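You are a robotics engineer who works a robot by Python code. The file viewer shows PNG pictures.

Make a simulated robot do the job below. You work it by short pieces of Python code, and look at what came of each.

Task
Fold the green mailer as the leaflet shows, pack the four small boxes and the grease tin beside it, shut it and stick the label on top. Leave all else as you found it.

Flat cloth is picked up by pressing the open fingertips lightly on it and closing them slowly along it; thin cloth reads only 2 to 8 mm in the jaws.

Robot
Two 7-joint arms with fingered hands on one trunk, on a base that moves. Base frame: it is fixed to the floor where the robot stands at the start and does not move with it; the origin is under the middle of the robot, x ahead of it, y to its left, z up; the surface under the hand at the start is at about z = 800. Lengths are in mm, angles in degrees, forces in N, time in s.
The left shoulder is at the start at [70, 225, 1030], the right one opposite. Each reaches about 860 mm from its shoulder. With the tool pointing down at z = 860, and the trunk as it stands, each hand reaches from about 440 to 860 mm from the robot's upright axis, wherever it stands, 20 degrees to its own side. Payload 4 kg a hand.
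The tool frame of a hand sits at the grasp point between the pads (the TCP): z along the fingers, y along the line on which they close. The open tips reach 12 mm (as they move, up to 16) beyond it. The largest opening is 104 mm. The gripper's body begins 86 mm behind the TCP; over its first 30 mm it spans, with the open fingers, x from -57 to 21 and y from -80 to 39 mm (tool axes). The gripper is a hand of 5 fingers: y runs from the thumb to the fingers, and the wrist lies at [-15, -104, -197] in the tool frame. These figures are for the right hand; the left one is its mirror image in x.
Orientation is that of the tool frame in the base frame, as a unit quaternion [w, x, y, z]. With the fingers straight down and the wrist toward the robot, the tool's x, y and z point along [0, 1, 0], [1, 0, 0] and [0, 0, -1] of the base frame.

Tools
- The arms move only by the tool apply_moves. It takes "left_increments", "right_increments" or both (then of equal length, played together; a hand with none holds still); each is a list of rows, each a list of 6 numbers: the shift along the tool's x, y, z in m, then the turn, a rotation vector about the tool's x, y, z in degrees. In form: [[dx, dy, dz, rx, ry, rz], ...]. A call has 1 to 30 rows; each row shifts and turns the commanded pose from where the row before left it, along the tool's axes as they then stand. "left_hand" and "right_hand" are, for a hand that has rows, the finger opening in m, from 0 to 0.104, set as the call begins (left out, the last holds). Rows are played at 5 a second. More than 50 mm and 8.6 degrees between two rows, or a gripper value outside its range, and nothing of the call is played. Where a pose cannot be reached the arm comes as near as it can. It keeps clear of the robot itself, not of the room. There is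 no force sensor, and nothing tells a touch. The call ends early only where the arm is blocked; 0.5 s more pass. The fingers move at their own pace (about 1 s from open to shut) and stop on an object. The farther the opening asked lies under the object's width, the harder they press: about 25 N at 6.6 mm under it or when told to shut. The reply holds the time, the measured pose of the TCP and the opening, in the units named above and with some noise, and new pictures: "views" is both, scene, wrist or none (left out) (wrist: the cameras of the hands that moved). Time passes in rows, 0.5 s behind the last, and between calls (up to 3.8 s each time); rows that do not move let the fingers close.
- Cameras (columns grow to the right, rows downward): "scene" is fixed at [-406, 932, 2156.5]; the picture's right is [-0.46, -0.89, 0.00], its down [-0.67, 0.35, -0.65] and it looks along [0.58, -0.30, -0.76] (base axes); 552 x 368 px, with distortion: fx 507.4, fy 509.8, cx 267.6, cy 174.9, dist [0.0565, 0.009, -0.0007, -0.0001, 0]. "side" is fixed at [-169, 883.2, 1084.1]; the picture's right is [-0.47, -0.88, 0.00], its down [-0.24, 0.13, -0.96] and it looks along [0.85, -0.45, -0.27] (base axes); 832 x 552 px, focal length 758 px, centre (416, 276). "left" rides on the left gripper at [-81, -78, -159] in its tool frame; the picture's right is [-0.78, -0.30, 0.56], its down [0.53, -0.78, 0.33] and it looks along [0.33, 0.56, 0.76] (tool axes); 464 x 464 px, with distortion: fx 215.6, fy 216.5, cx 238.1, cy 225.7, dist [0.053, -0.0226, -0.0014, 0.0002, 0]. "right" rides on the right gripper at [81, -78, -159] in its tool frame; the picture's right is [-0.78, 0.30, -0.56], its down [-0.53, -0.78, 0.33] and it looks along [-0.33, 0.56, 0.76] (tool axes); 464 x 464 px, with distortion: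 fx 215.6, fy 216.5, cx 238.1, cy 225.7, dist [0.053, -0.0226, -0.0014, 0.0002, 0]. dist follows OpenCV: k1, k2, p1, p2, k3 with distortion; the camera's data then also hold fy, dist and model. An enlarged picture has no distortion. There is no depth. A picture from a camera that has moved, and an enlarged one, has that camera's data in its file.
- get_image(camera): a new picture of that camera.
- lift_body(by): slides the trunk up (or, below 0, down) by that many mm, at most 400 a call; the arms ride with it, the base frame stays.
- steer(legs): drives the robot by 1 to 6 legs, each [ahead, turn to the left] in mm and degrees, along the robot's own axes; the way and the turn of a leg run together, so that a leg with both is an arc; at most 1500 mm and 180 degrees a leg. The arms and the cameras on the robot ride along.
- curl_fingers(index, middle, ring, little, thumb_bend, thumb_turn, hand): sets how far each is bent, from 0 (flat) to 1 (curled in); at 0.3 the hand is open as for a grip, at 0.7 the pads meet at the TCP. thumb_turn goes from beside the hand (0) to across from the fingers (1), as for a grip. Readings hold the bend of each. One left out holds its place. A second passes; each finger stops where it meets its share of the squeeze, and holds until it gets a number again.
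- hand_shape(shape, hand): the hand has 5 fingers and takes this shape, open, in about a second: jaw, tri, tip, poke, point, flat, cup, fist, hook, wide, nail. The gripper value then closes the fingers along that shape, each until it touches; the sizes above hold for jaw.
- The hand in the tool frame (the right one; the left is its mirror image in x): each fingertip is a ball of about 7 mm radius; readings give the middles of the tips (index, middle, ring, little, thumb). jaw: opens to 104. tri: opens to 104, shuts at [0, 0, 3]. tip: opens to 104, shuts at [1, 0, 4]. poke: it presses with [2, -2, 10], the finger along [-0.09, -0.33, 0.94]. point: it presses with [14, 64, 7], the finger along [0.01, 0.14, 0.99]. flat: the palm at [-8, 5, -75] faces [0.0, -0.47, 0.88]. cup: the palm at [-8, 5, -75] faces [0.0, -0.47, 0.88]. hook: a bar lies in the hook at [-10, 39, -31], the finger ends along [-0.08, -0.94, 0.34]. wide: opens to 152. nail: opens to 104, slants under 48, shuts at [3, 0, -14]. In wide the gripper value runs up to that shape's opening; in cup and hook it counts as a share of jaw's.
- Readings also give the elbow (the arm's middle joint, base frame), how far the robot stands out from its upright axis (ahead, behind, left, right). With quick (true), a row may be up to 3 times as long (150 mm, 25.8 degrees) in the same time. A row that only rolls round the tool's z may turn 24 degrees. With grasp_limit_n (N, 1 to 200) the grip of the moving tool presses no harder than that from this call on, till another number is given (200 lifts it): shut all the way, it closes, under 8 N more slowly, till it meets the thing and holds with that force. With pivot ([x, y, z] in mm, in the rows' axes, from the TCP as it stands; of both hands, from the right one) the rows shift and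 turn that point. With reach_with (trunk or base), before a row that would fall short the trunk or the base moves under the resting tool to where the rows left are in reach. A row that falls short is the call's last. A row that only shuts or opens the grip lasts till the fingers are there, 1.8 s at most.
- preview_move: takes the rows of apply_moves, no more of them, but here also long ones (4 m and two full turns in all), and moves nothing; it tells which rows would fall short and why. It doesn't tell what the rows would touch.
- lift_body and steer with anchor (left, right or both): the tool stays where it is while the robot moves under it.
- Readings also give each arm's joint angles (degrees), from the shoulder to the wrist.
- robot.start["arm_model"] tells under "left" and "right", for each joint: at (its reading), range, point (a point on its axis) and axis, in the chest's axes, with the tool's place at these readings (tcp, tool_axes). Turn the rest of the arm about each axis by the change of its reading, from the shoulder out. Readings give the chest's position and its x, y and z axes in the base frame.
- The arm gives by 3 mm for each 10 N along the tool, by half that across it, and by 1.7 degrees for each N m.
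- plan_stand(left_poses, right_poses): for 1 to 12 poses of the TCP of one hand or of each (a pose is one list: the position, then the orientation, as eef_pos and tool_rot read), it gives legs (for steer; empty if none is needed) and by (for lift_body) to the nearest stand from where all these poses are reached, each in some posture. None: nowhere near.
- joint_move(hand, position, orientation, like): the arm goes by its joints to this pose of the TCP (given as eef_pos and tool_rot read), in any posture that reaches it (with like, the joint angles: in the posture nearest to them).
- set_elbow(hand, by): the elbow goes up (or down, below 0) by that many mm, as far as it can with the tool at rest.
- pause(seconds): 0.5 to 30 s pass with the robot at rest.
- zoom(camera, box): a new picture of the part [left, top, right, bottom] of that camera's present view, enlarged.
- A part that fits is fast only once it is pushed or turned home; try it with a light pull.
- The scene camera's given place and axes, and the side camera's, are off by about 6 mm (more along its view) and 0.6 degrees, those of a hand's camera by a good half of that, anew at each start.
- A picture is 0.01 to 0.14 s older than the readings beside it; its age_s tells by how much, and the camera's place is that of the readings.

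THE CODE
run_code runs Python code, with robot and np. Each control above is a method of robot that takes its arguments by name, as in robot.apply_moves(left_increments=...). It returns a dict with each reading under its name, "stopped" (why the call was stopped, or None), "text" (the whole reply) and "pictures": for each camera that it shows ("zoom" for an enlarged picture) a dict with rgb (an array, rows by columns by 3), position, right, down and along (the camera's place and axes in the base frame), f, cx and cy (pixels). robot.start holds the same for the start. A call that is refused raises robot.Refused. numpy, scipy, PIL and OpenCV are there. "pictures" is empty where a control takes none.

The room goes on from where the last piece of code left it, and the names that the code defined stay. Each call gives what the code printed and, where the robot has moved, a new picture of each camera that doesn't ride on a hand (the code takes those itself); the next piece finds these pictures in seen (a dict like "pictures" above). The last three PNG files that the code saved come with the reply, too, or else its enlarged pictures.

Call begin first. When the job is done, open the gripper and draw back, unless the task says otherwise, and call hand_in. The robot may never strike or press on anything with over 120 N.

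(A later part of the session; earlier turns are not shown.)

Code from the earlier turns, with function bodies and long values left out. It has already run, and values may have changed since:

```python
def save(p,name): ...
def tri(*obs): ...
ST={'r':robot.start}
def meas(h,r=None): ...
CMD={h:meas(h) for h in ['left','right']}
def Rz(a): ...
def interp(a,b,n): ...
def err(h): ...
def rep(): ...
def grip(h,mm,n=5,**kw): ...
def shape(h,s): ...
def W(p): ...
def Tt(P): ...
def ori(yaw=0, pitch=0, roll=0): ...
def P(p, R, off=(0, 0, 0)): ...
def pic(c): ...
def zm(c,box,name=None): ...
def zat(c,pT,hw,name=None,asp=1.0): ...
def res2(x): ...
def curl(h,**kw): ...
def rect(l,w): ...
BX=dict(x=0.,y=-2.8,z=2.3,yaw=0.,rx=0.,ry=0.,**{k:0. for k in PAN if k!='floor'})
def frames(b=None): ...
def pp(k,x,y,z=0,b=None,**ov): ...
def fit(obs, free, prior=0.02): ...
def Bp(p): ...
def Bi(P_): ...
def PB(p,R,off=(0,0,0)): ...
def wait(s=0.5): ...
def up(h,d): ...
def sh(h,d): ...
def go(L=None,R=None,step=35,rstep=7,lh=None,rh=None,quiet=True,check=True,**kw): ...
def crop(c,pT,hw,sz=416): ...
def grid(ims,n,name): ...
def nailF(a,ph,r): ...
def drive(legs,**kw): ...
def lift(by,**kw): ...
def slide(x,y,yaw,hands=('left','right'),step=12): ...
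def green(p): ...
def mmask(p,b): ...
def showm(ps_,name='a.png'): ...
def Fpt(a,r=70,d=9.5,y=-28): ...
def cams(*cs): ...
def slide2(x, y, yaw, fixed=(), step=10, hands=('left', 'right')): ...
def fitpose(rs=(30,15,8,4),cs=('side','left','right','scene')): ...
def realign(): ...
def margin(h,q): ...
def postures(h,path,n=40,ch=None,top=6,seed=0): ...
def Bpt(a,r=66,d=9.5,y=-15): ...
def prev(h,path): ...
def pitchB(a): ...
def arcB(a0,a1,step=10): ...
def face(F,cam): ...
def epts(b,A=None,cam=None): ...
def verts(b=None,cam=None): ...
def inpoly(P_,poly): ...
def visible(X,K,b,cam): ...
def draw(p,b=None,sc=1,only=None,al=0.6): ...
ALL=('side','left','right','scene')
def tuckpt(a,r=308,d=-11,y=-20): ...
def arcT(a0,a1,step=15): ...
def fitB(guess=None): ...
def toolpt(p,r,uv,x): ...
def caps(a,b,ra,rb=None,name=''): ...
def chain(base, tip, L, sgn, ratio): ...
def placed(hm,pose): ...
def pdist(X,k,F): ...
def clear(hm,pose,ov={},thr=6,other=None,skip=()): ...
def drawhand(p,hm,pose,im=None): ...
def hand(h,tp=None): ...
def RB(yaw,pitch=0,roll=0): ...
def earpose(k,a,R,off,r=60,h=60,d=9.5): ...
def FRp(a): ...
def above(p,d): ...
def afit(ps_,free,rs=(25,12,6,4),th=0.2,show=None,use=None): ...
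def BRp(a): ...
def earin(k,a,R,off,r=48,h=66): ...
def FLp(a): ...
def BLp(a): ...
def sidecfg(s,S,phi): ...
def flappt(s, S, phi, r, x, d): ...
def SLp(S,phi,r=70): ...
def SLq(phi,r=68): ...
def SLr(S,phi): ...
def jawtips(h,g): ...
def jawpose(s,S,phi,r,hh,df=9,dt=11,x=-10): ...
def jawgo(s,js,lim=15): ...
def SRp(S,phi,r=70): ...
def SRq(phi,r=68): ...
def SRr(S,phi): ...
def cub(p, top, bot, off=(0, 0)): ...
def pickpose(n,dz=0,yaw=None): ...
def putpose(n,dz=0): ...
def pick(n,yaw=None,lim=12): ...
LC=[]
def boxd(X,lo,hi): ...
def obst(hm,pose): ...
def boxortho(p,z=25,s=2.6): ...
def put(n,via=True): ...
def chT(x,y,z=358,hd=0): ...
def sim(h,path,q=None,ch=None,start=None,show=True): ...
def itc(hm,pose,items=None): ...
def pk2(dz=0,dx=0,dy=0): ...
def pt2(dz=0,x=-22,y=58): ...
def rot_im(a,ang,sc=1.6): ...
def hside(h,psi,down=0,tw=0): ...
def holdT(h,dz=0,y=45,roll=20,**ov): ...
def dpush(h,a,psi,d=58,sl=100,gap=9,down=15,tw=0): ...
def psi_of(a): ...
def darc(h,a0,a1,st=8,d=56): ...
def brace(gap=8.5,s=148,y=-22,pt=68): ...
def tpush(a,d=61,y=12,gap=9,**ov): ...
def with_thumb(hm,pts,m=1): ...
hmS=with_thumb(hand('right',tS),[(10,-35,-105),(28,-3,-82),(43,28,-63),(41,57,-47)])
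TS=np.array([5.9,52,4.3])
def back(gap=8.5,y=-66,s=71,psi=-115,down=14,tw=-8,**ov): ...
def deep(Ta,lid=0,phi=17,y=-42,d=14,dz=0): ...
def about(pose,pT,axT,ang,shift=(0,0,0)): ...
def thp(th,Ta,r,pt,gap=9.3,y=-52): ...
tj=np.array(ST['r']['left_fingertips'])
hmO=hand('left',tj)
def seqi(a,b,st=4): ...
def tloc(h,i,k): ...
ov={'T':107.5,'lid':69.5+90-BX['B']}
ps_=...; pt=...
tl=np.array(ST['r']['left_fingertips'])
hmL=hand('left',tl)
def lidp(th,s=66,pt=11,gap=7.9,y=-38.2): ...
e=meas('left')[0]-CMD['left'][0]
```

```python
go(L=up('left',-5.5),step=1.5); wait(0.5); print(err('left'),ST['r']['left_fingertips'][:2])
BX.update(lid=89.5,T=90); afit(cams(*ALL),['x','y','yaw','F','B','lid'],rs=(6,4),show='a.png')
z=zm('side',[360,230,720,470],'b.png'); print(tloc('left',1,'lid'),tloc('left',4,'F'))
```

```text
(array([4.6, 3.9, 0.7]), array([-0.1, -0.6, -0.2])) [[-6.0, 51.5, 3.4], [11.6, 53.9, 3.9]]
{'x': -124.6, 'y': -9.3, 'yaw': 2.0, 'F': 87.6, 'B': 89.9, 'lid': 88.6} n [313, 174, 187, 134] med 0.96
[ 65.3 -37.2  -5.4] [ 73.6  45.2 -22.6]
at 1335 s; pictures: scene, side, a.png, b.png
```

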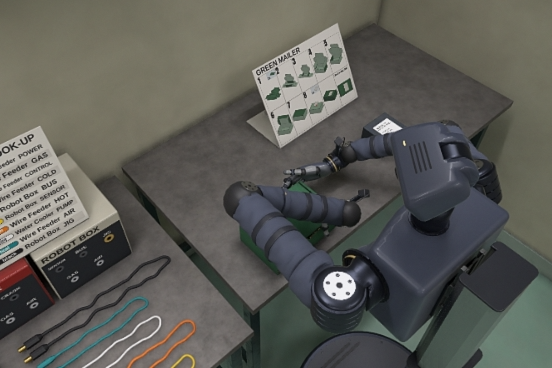

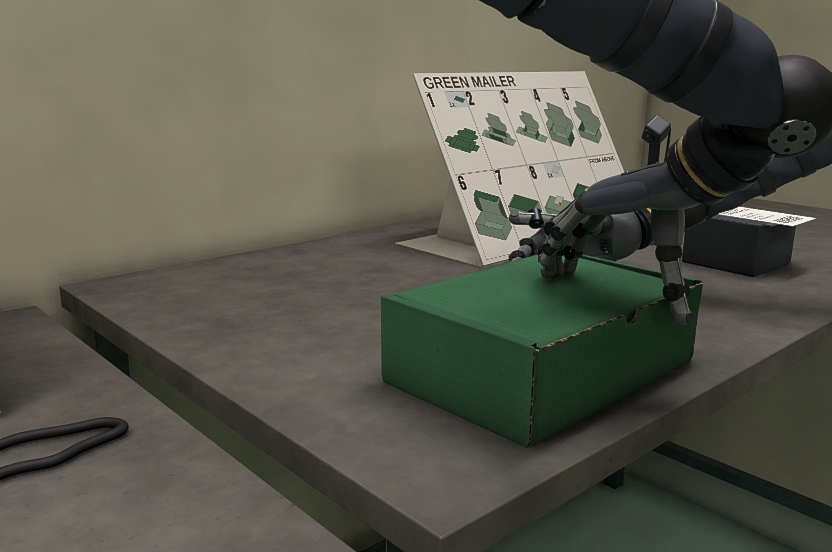

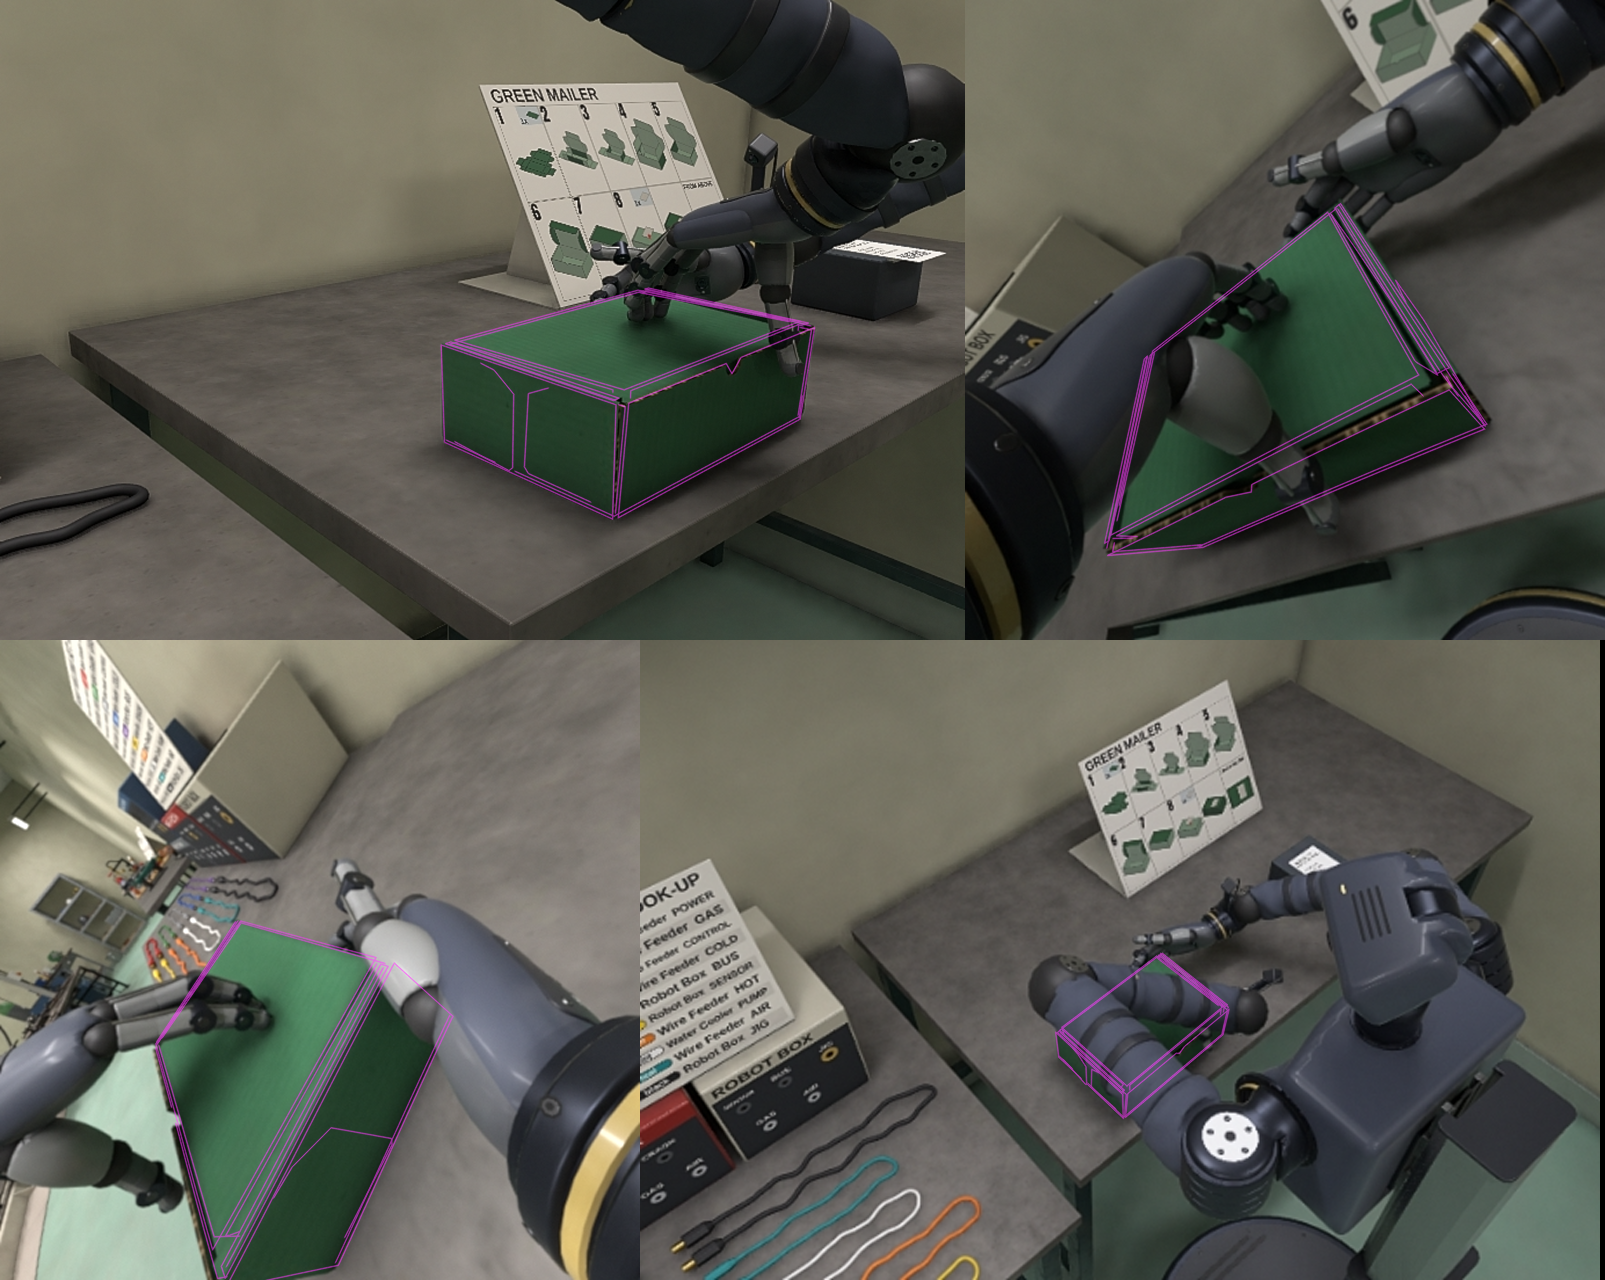

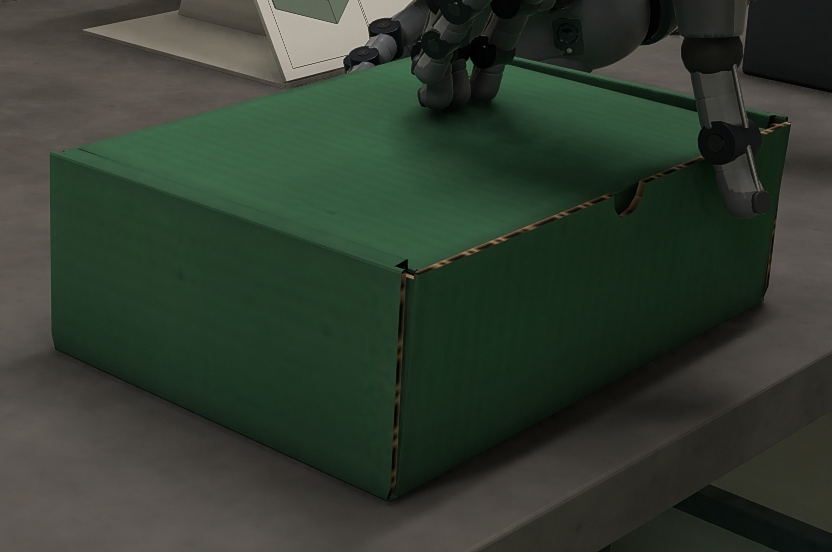

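```python
BX.update(lid=91)
for tb in (0.22,0.29):
    curl('left',thumb_bend=tb); afit(cams(*ALL),['x','y','yaw','F','B'],rs=(5,4)); print(tb,ST['r']['left_fingertips'][4],tloc('left',4,'F'),tloc('right',0,'B'))
z=zm('side',[360,230,720,470],'b.png'); z=zm('left',[150,180,400,430],'a.png')
```

```text
{'x': -124.6, 'y': -9.3, 'yaw': 2.0, 'F': 87.5, 'B': 90.0} n [301, 179, 178, 135] med 0.92
0.22 [1.8, -64.2, -0.6] [ 69.2  46.  -10.8] [ 72.2 -65.8  -8.6]
{'x': -124.5, 'y': -9.4, 'yaw': 2.0, 'F': 87.6, 'B': 89.9} n [297, 175, 178, 131] med 0.96
0.29 [3.1, -70.7, -2.9] [ 70.3  44.6 -17.5] [ 72.1 -65.8  -8.5]
at 1337 s; pictures: scene, side, b.png, a.png
```

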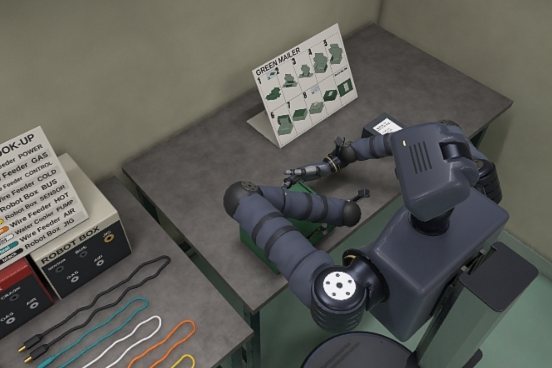

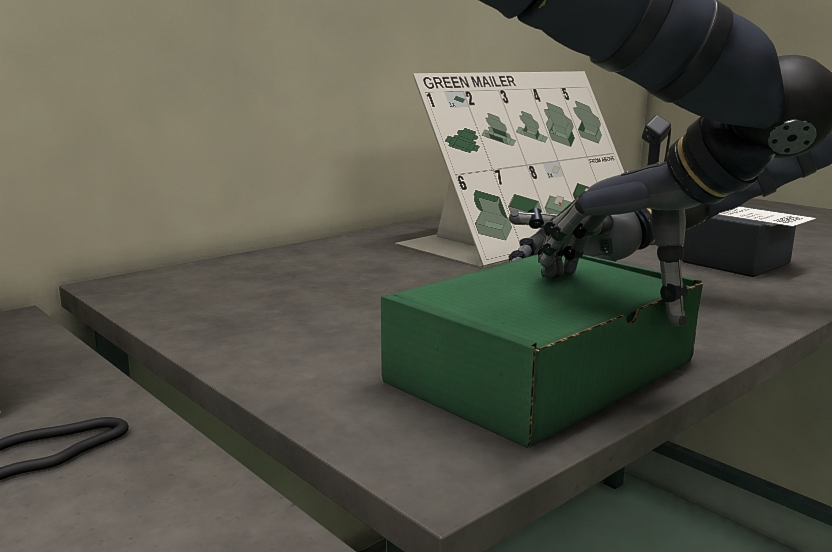

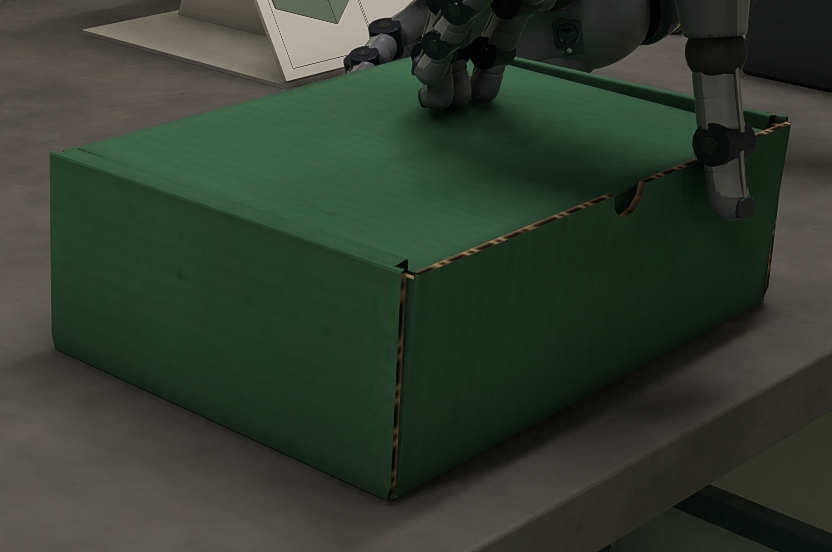

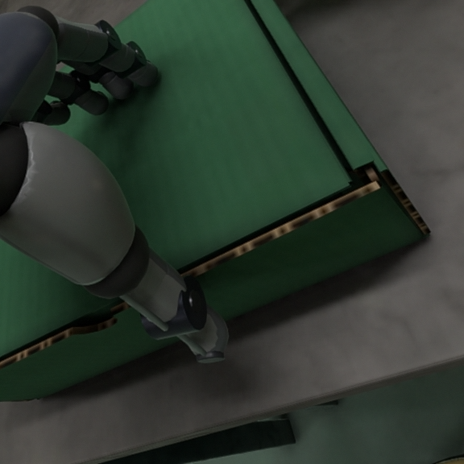

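```python
wait(3); print(ST['r']['left_fingertips'][4]); afit(cams(*ALL),['x','y','yaw','F','B'],rs=(5,4)); print(tloc('left',4,'F'))
wait(22)
curl('left',thumb_bend=0.1); wait(1)
go(L=up('left',12),step=2); wait(1.5)
za=zm('side',[360,230,720,470])
go(L=up('left',45),R=back(26),step=12); wait(3)
zb=zm('side',[360,230,720,470]); grid([za['rgb'],zb['rgb']],2,'b.png')
afit(cams(*ALL),['x','y','yaw','F','B','lid'],rs=(8,4),show='a.png')
```

```text
[3.1, -70.7, -2.9]
{'x': -124.5, 'y': -9.4, 'yaw': 2.0, 'F': 87.6, 'B': 90.0} n [297, 178, 177, 130] med 0.93
[ 70.3  44.6 -17.5]
{'x': -124.2, 'y': -10.3, 'yaw': 1.8, 'F': 87.9, 'B': 90.4, 'lid': 130.2} n [270, 190, 186, 137] med 0.8
at 1371 s; pictures: scene, side, b.png, a.png
```

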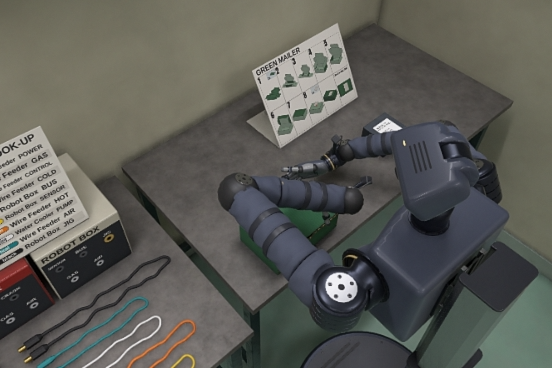

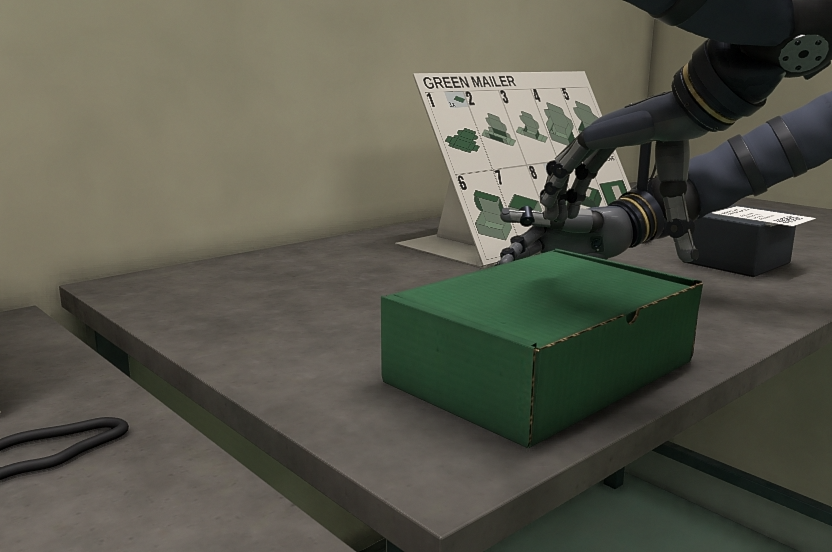

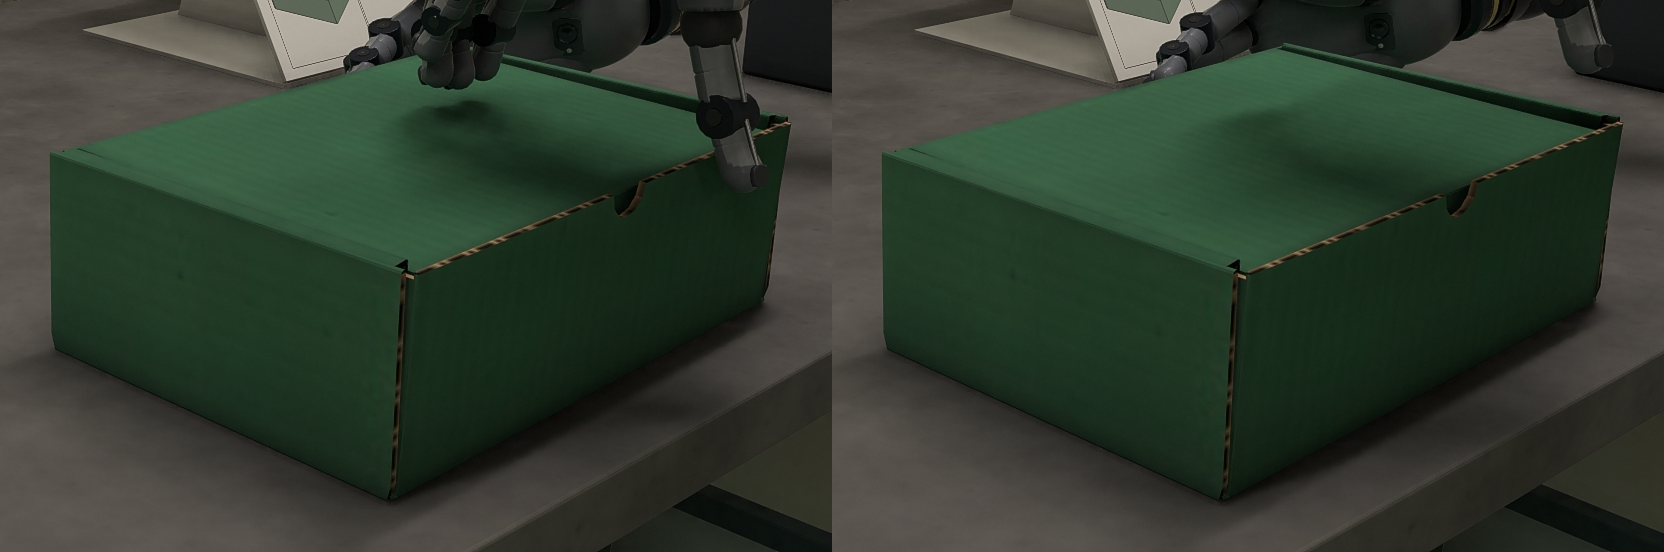

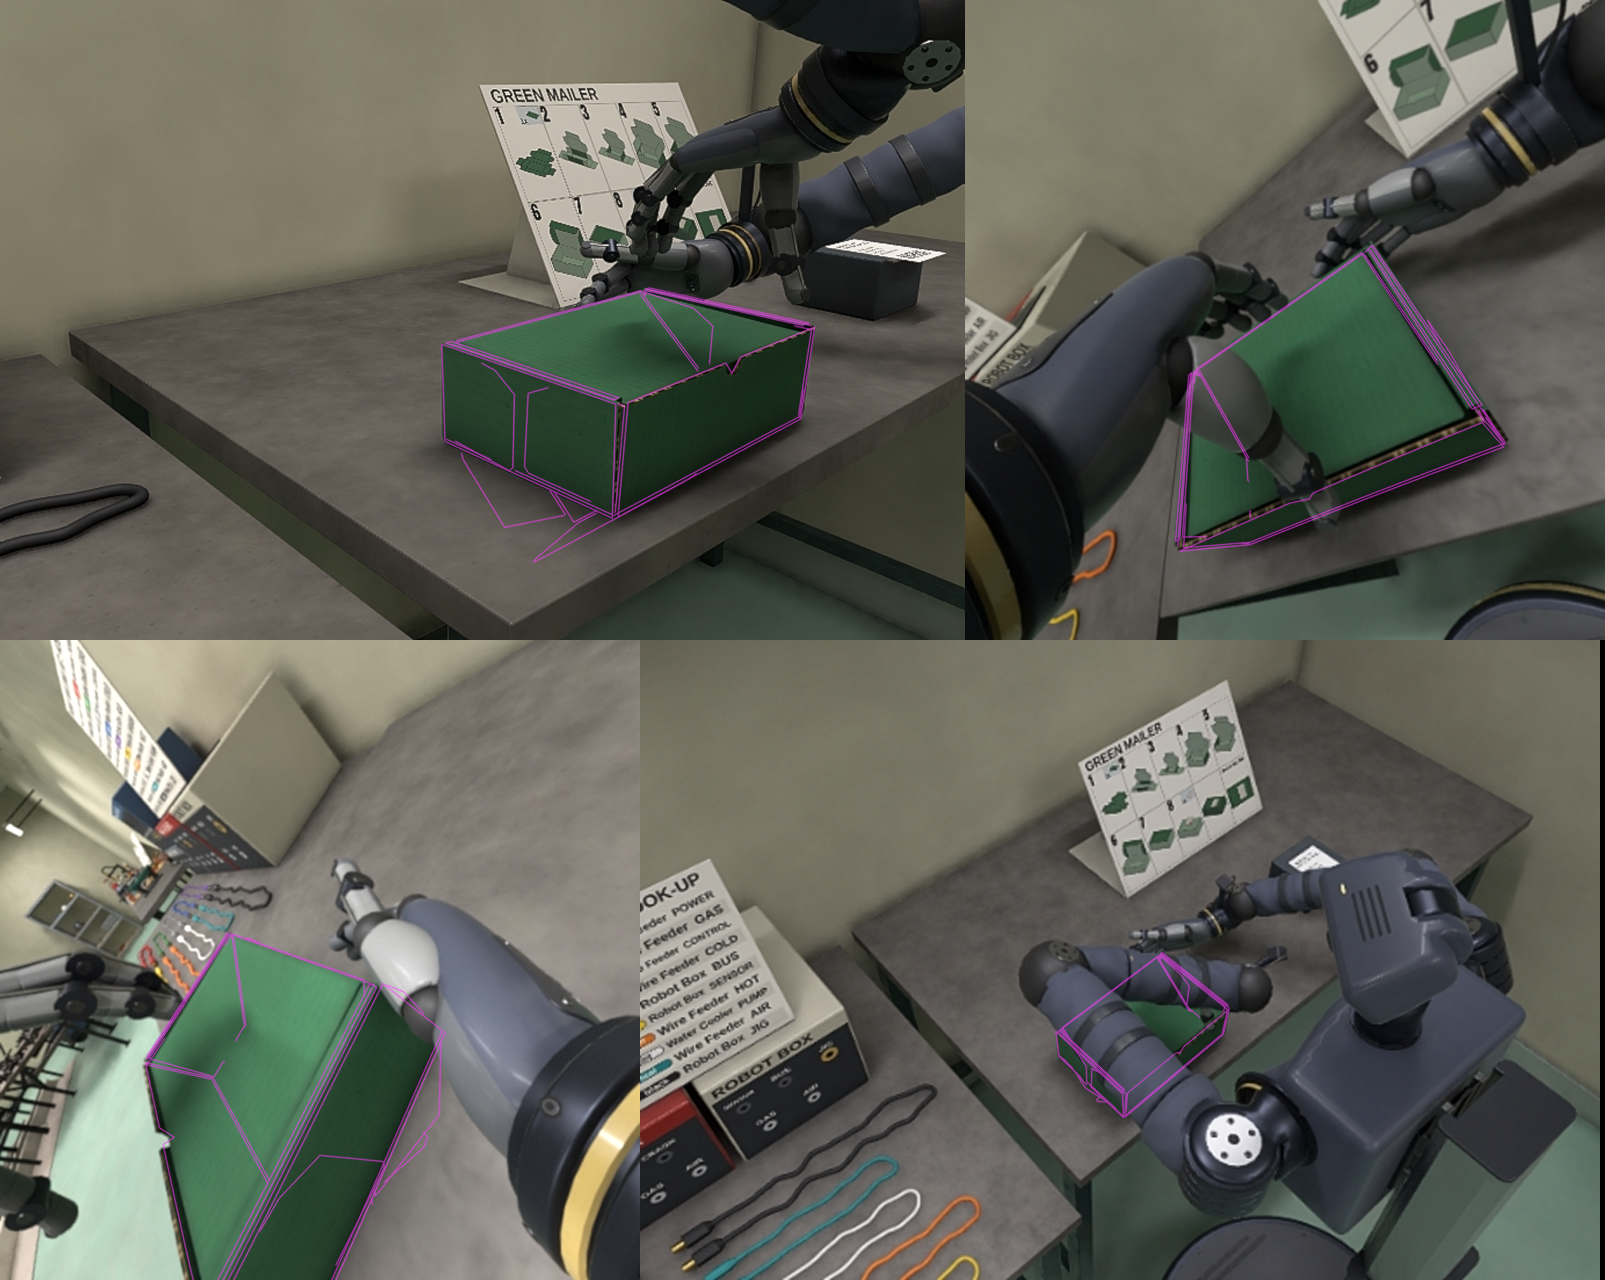

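```python
BX.update(lid=90.6,T=89,B=90,DL=92,DR=90)
c=CMD['right']; tipT=Tt(c[0]+c[1]@TS)
path=[back(30,y=-120,psi=-100),above(back(30,y=-130,psi=-95),110),P([-30,-260,240],hside('right',-55,30,35),TS)]
sim('right',path); a_=c
for b_ in path: print([clear(hmS,p_,thr=8) for p_ in interp(a_,b_,3)],min(obst(hmS,p_)[0] for p_ in interp(a_,b_,3))); a_=b_
go(L=[up('left',50),P([-60,120,230],ori(-10,12),[0,0,0]),P([-60,230,230],ori(-25,12),[0,0,0])],step=30)
go(R=path,step=25,quiet=False)
postures('right',[P([-120,-400,230],ori(-20,45),[0,0,0])],n=10,top=2);
```

```text
right [ 48.  54. -84.  84.  -3.  30. 145.] e 0.0 mar 22 elb [-350. -485.  282.] wr [-121. -350.  122.]
right [ 62.  65. -89. 103.  -5.  18. 159.] e 0.0 mar 13 elb [-371. -521.  348.] wr [-140. -349.  232.]
right [-16.  65.  -5. 123. -18.  -6. 122.] e 0.3 mar 18 elb [-528. -527.  282.] wr [-256. -380.  248.]
['', '', ''] 116
['', '', ''] 131
['', '', ''] 182
left pos [ 374.4  715.8 1033.7] err [2.2 6.6 3.7] rot [ 0.  -0.4 -0.4] gap 111.7 elb [-22.3, 926.2, 1262.3] q [115.0, 72.9, -122.9, 124.6, 58.3, -36.7, 43.9]
right pos [ 474.6  233.9 1012.3] err [ 1.3 -1.   0.2] rot [-0.  -0.1 -0.1] gap 47.2 elb [93.5, -133.9, 1079.9] q [-15.4, 64.2, -5.6, 122.7, -15.1, -5.9, 118.2]
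3 j 4 [-10.   2.  28. 141.  11. -51.  -1.] -> [-10.   2.  28. 141.  11. -51.  -1.] elbow [-548. -251.   99.] [-548. -251.   99.]
3 j 4 [-18.  20.  21. 141.  -1. -49.  25.] -> [-18.  20.  21. 141.  -1. -49.  25.] elbow [-587. -345.  127.] [-587. -345.  127.]
at 1379 s; pictures: scene, side
```

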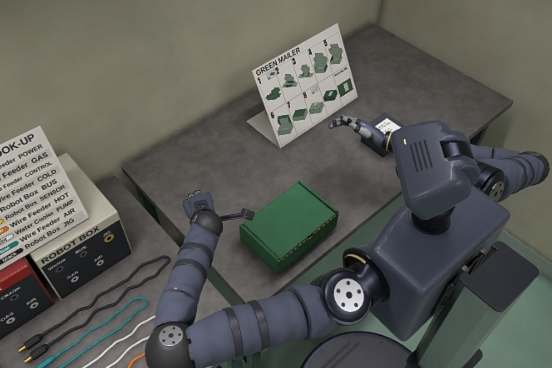

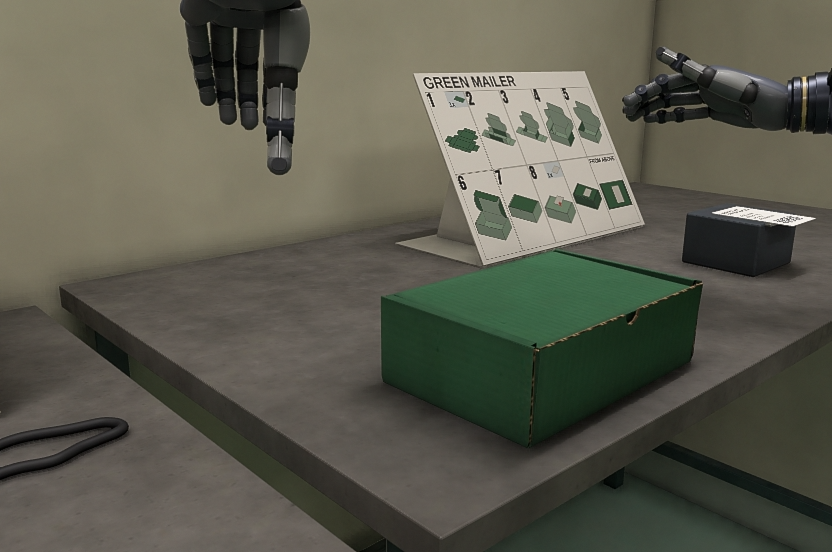

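```python
drive([[-110,0]])
shape('right','jaw'); grip('right',50,n=3)
v1=P([-190,-570,190],ori(-10,50),[0,0,0])
sim('right',[P([-150,-430,230],ori(10,45),[0,0,0]),v1]); prev('right',[P([-150,-430,230],ori(10,45),[0,0,0]),v1])
for pt in (55,70):
    print(pt); postures('right',[P([-190,-542,74+60*np.cos(np.radians(pt))],ori(0,pt)),P([-128,-542,74],ori(0,pt)),P([-160,-542,160],ori(0,pt)),P([-175,-10,170],ori(0,pt)),P([-175,-10,110],ori(0,pt))],n=12,top=2)
zat('side',[-70,-540,50],70,'a.png');
```

```text
robot [-177.8, 334.5, 12.7] [-682.1   -1.2  425.5]
right [-38.  75.  23. 113. -30.  -6. 103.] e 0.0 mar 22 elb [-656. -548.  352.] wr [-358. -482.  296.]
right [-35.  54.  29. 104. -38.  -5.  98.] e 0.0 mar 26 elb [-713. -501.  267.] wr [-408. -547.  237.]
5 every row is in reach
55
17 j 4 [-31.  67.  -0.  89.  64.  33.   3.] -> [   4.   10.  -53.  106.  105.   54. -102.] elbow [-671. -530.  304.] [-582. -271.  100.]
2 j 2 [  4.  10.  55.  89.  88. -56. -80.] -> [ -18.  -18.  -24.  106. -100.  -16.   76.] elbow [-583. -300.  105.] [-693. -117.  125.]
70
2 j 2 [-13.  30.  24.  75. -12.  42.  47.] -> [-16. -16. -22.  96.  19.  28. -42.] elbow [-665. -399.  148.] [-687. -128.  119.]
2 j 2 [-18.  47.   3.  75.  31.  45.  20.] -> [-17. -16. -22.  96.  19.  28. -42.] elbow [-672. -470.  208.] [-687. -128.  119.]
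at 1383 s; pictures: scene, side, a.png
```

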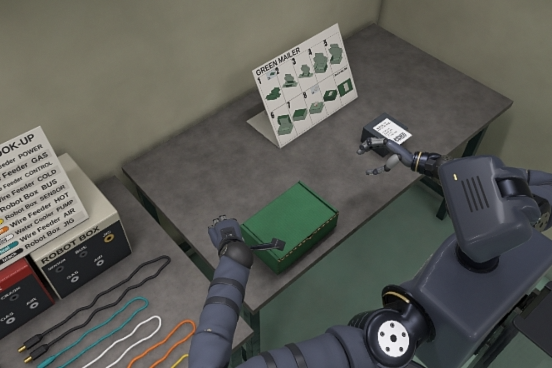

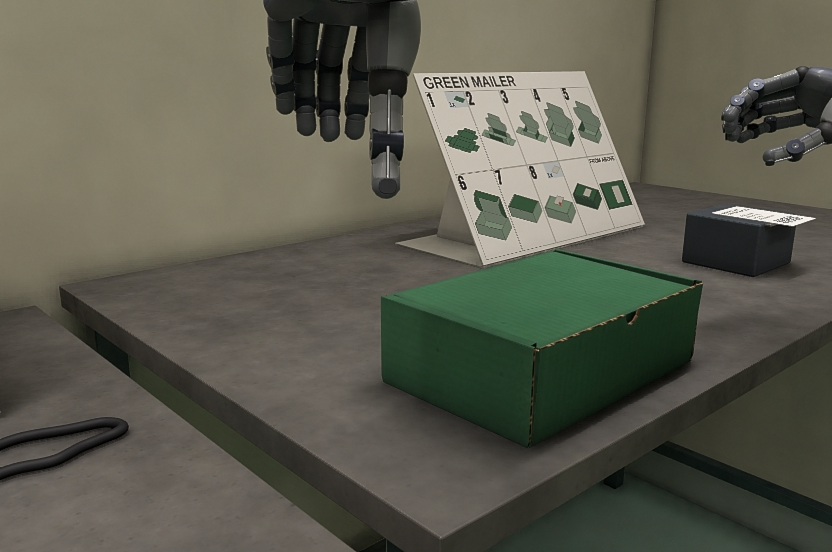

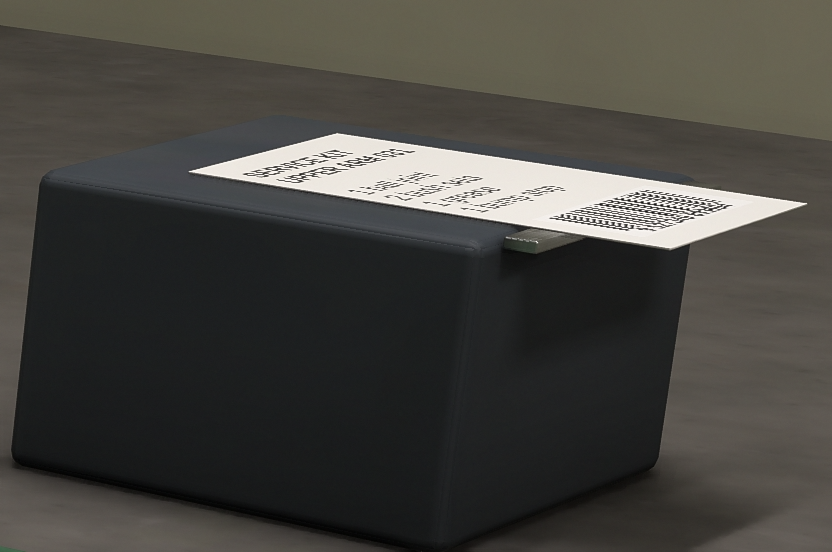

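```python
v1=P([-215,-545,125],ori(0,62),[0,0,0]); hm=hand('right')
pth=[P([-190,-440,220],ori(8,50),[0,0,0]),P([-215,-540,180],ori(0,58),[0,0,0]),v1]
a_=CMD['right']
for b_ in pth: print([clear(hm,p_,thr=15) for p_ in interp(a_,b_,3)],min(obst(hm,p_)[0] for p_ in interp(a_,b_,3))); a_=b_
go(R=pth,step=25,quiet=False)
p=pic('right'); save(p,'a.png'); z=zat('right',[-95,-542,70],75,'b.png'); print(LC)
```

```text
['', '', ''] 142
['', '', ''] 110
['', '', ''] 83
left pos [ 269.3  688.5 1031.4] err [-1.2 -1.  -0.8] rot [ 0.1 -0.2  0.1] gap 111.7 elb [-123.7, 898.2, 1265.3] q [115.0, 72.9, -122.9, 124.6, 58.3, -36.7, 44.0]
right pos [404.9 -81.8 925.5] err [-0.3 -1.4  0.5] rot [ 0.3  0.1 -0. ] gap 50.5 elb [-99.5, -38.8, 948.9] q [-18.7, 27.2, 35.5, 89.5, -39.3, 33.6, 74.5]
[array([ -25.5, -504.3,   74.7]), array([ -24.4, -580.5,   74.4]), array([-138.6, -581.3,   73.8]), array([-139.2, -504.7,   74.3]), array([-114.8, -492.7,   73.2])]
at 1387 s; pictures: scene, side, a.png, b.png
```

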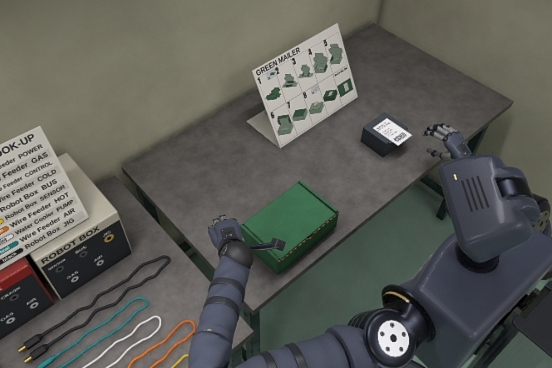

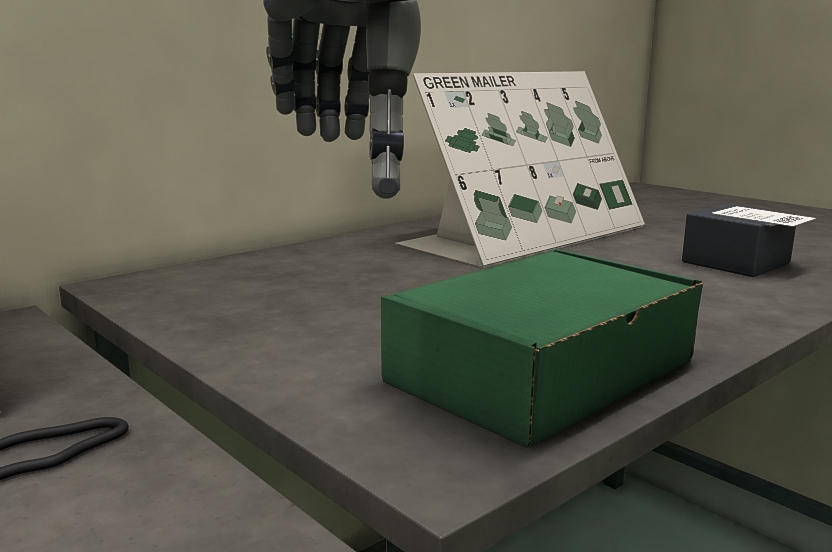

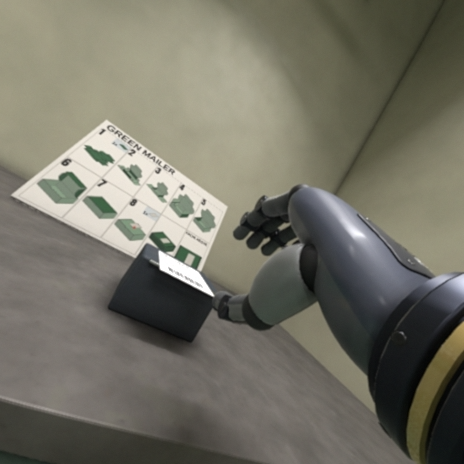

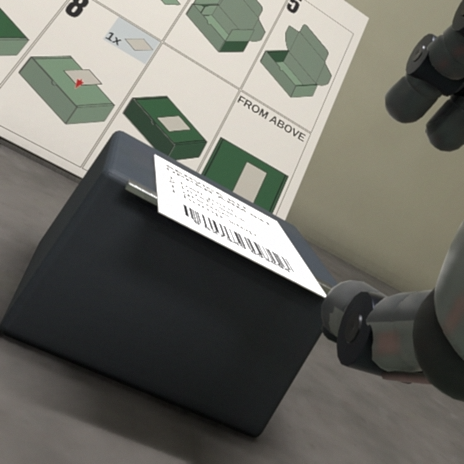

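```python
zs=zat('side',[-70,-540,50],70)
for a_,b_ in [((671,249),(159,212)),((807,203),(323,297)),((189,171),(154,154))]:
    X,rs=tri((zs,a_),(z,b_)); print(Tt(X).round(1),rs)
X,rs=tri((zs,(532,241)),(z,(126,184))); print('bar',Tt(X).round(1),rs)
shape('right','tri'); grip('right',30,n=4); wait(2); tr_=np.array(ST['r']['right_fingertips']); print(tr_); hmR=hand('right',tr_)
def lg(dx=0,dz=0,pt=76): return P([-128.5+dx,-543,74.2+dz],ori(0,pt),[0,0,3.5])
for dx in (-50,-25,0):
    X=placed(hmR,lg(dx)); edge=np.hypot(np.maximum(-249-X[:,0],0),np.maximum(X[:,2],0))-hmR[1]
    print(dx,obst(hmR,lg(dx)),'table',edge.min().round(),hmR[2][edge.argmin()])
sim('right',[lg(-50),lg(0),lg(15,55,60)]); prev('right',[lg(-50),lg(0),lg(15,55,60)])
```

```text
[-141.5 -502.5   74.7] [0.3, 0.3]
[-142.6 -573.8   75.2] [0.2, 0.2]
[ -27.6 -501.7   75. ] [0.3, 0.3]
bar [-116.1 -490.    73.5] [0.2, 0.2]
[[  9.   22.1   4. ]
 [ -9.2  21.8   3.5]
 [-25.2  -6.1 -55.1]
 [-35.5  -8.2 -61.5]
 [ -0.1 -22.1   3.4]]
-50 (32, np.str_('index3'), 61) table 39.0 thumb2
-25 (15, np.str_('index3'), 38) table 39.0 thumb2
0 (13, np.str_('thumb3'), 18) table 27.0 flange
right [ -0.  19.  39.  63. -35.  58.  54.] e 0.0 mar 42 elb [-604. -346.  118.] wr [-399. -558.   21.]
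right [  8.  20.  36.  55. -36.  58.  51.] e 0.0 mar 43 elb [-559. -355.  127.] wr [-349. -558.   21.]
right [ -3.  32.  23.  79. -45.  27.  78.] e 0.2 mar 45 elb [-613. -412.  152.] wr [-340. -558.  139.]
3 every row is in reach
at 1392 s; pictures: scene, side, 2105_zoom.png
```

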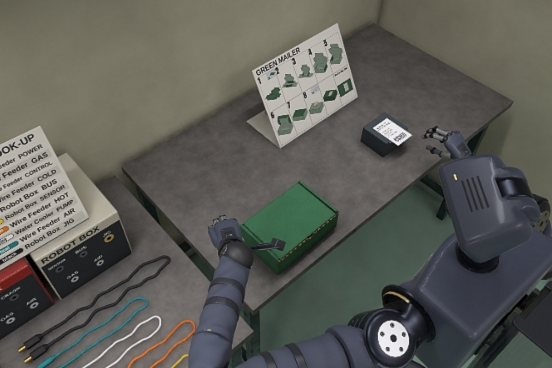

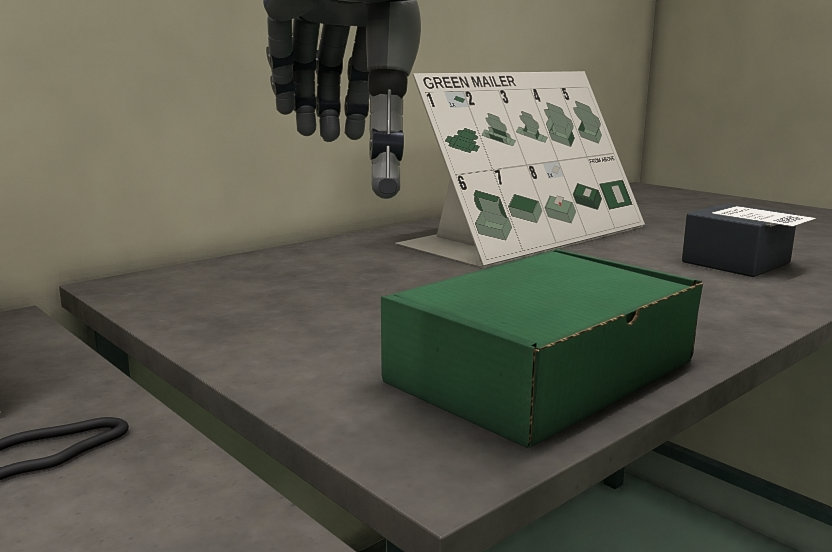

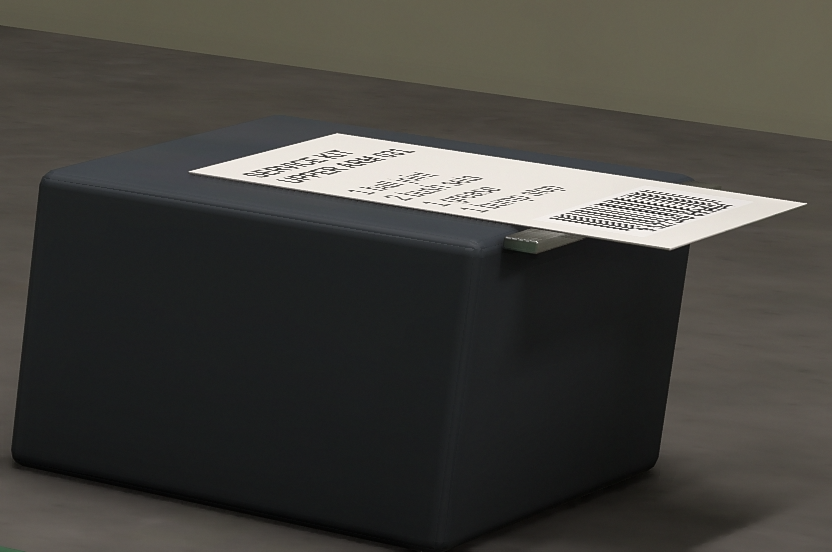

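```python
def lg(dx=0,dz=0,pt=76): return P([-129+dx,-541,74.7+dz],ori(0,pt),[0,0,3.5])
go(R=[lg(-55,15,72),lg(-40)],step=15); go(R=lg(0),step=8); wait(0.5)
e=err('right'); print(e, Tt(meas('right')[0]))
zs=zat('side',[-130,-540,70],45); z=zat('right',[-125,-541,74],70); grid([zs['rgb'],z['rgb']],2,'a.png')
```

```text
(array([-0.8, -1. ,  1.5]), array([ 0. , -0.1,  0.1])) [-133.4 -541.8   77. ]
at 1395 s; pictures: scene, side, a.png
```

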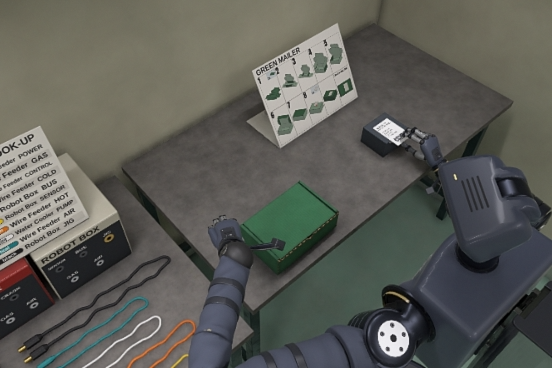

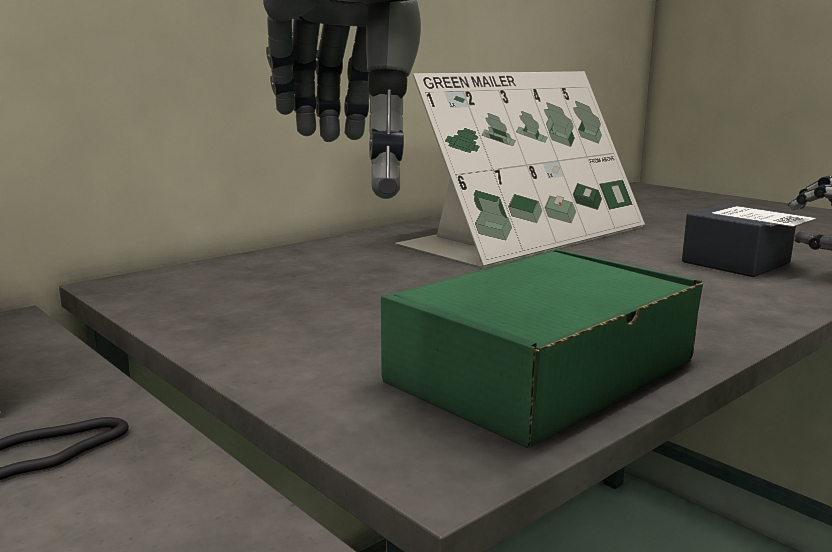

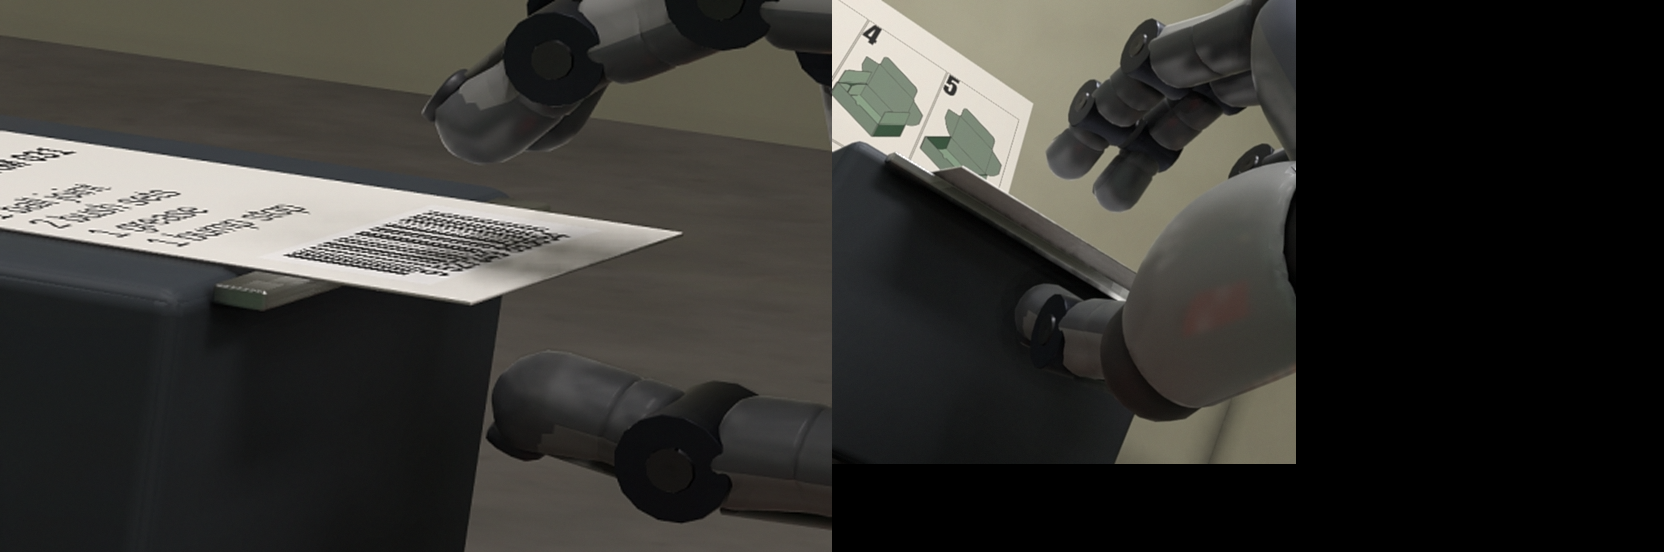

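```python
go(R=lg(3,-1),step=3)
grip('right',10,n=4); r=grip('right',0,n=6,grasp_limit_n=15); print(r['right_finger_gap'],r['right_fingertips'])
za=zat('side',[-95,-540,70],65)
def peel(a,dx=0): 
    return lg(3+101*(1-np.cos(np.radians(a)))+dx,-1+101*np.sin(np.radians(a)),76-max(0,a-10)*0.5)
go(R=[peel(3.5),peel(7)],step=2.5); print(err('right'))
zb=zat('side',[-95,-540,70],65); grid([za['rgb'],zb['rgb']],2,'a.png')
```

```text
0.0 [[8.2, 4.3, 4.2], [-10.4, 4.1, 3.0], [-24.3, -6.6, -63.2], [-36.6, -8.2, -69.0], [0.0, -5.8, 2.1]]
(array([-0. , -0.7,  1.6]), array([-0. ,  0.1,  0.2]))
at 1401 s; pictures: scene, side, a.png
```

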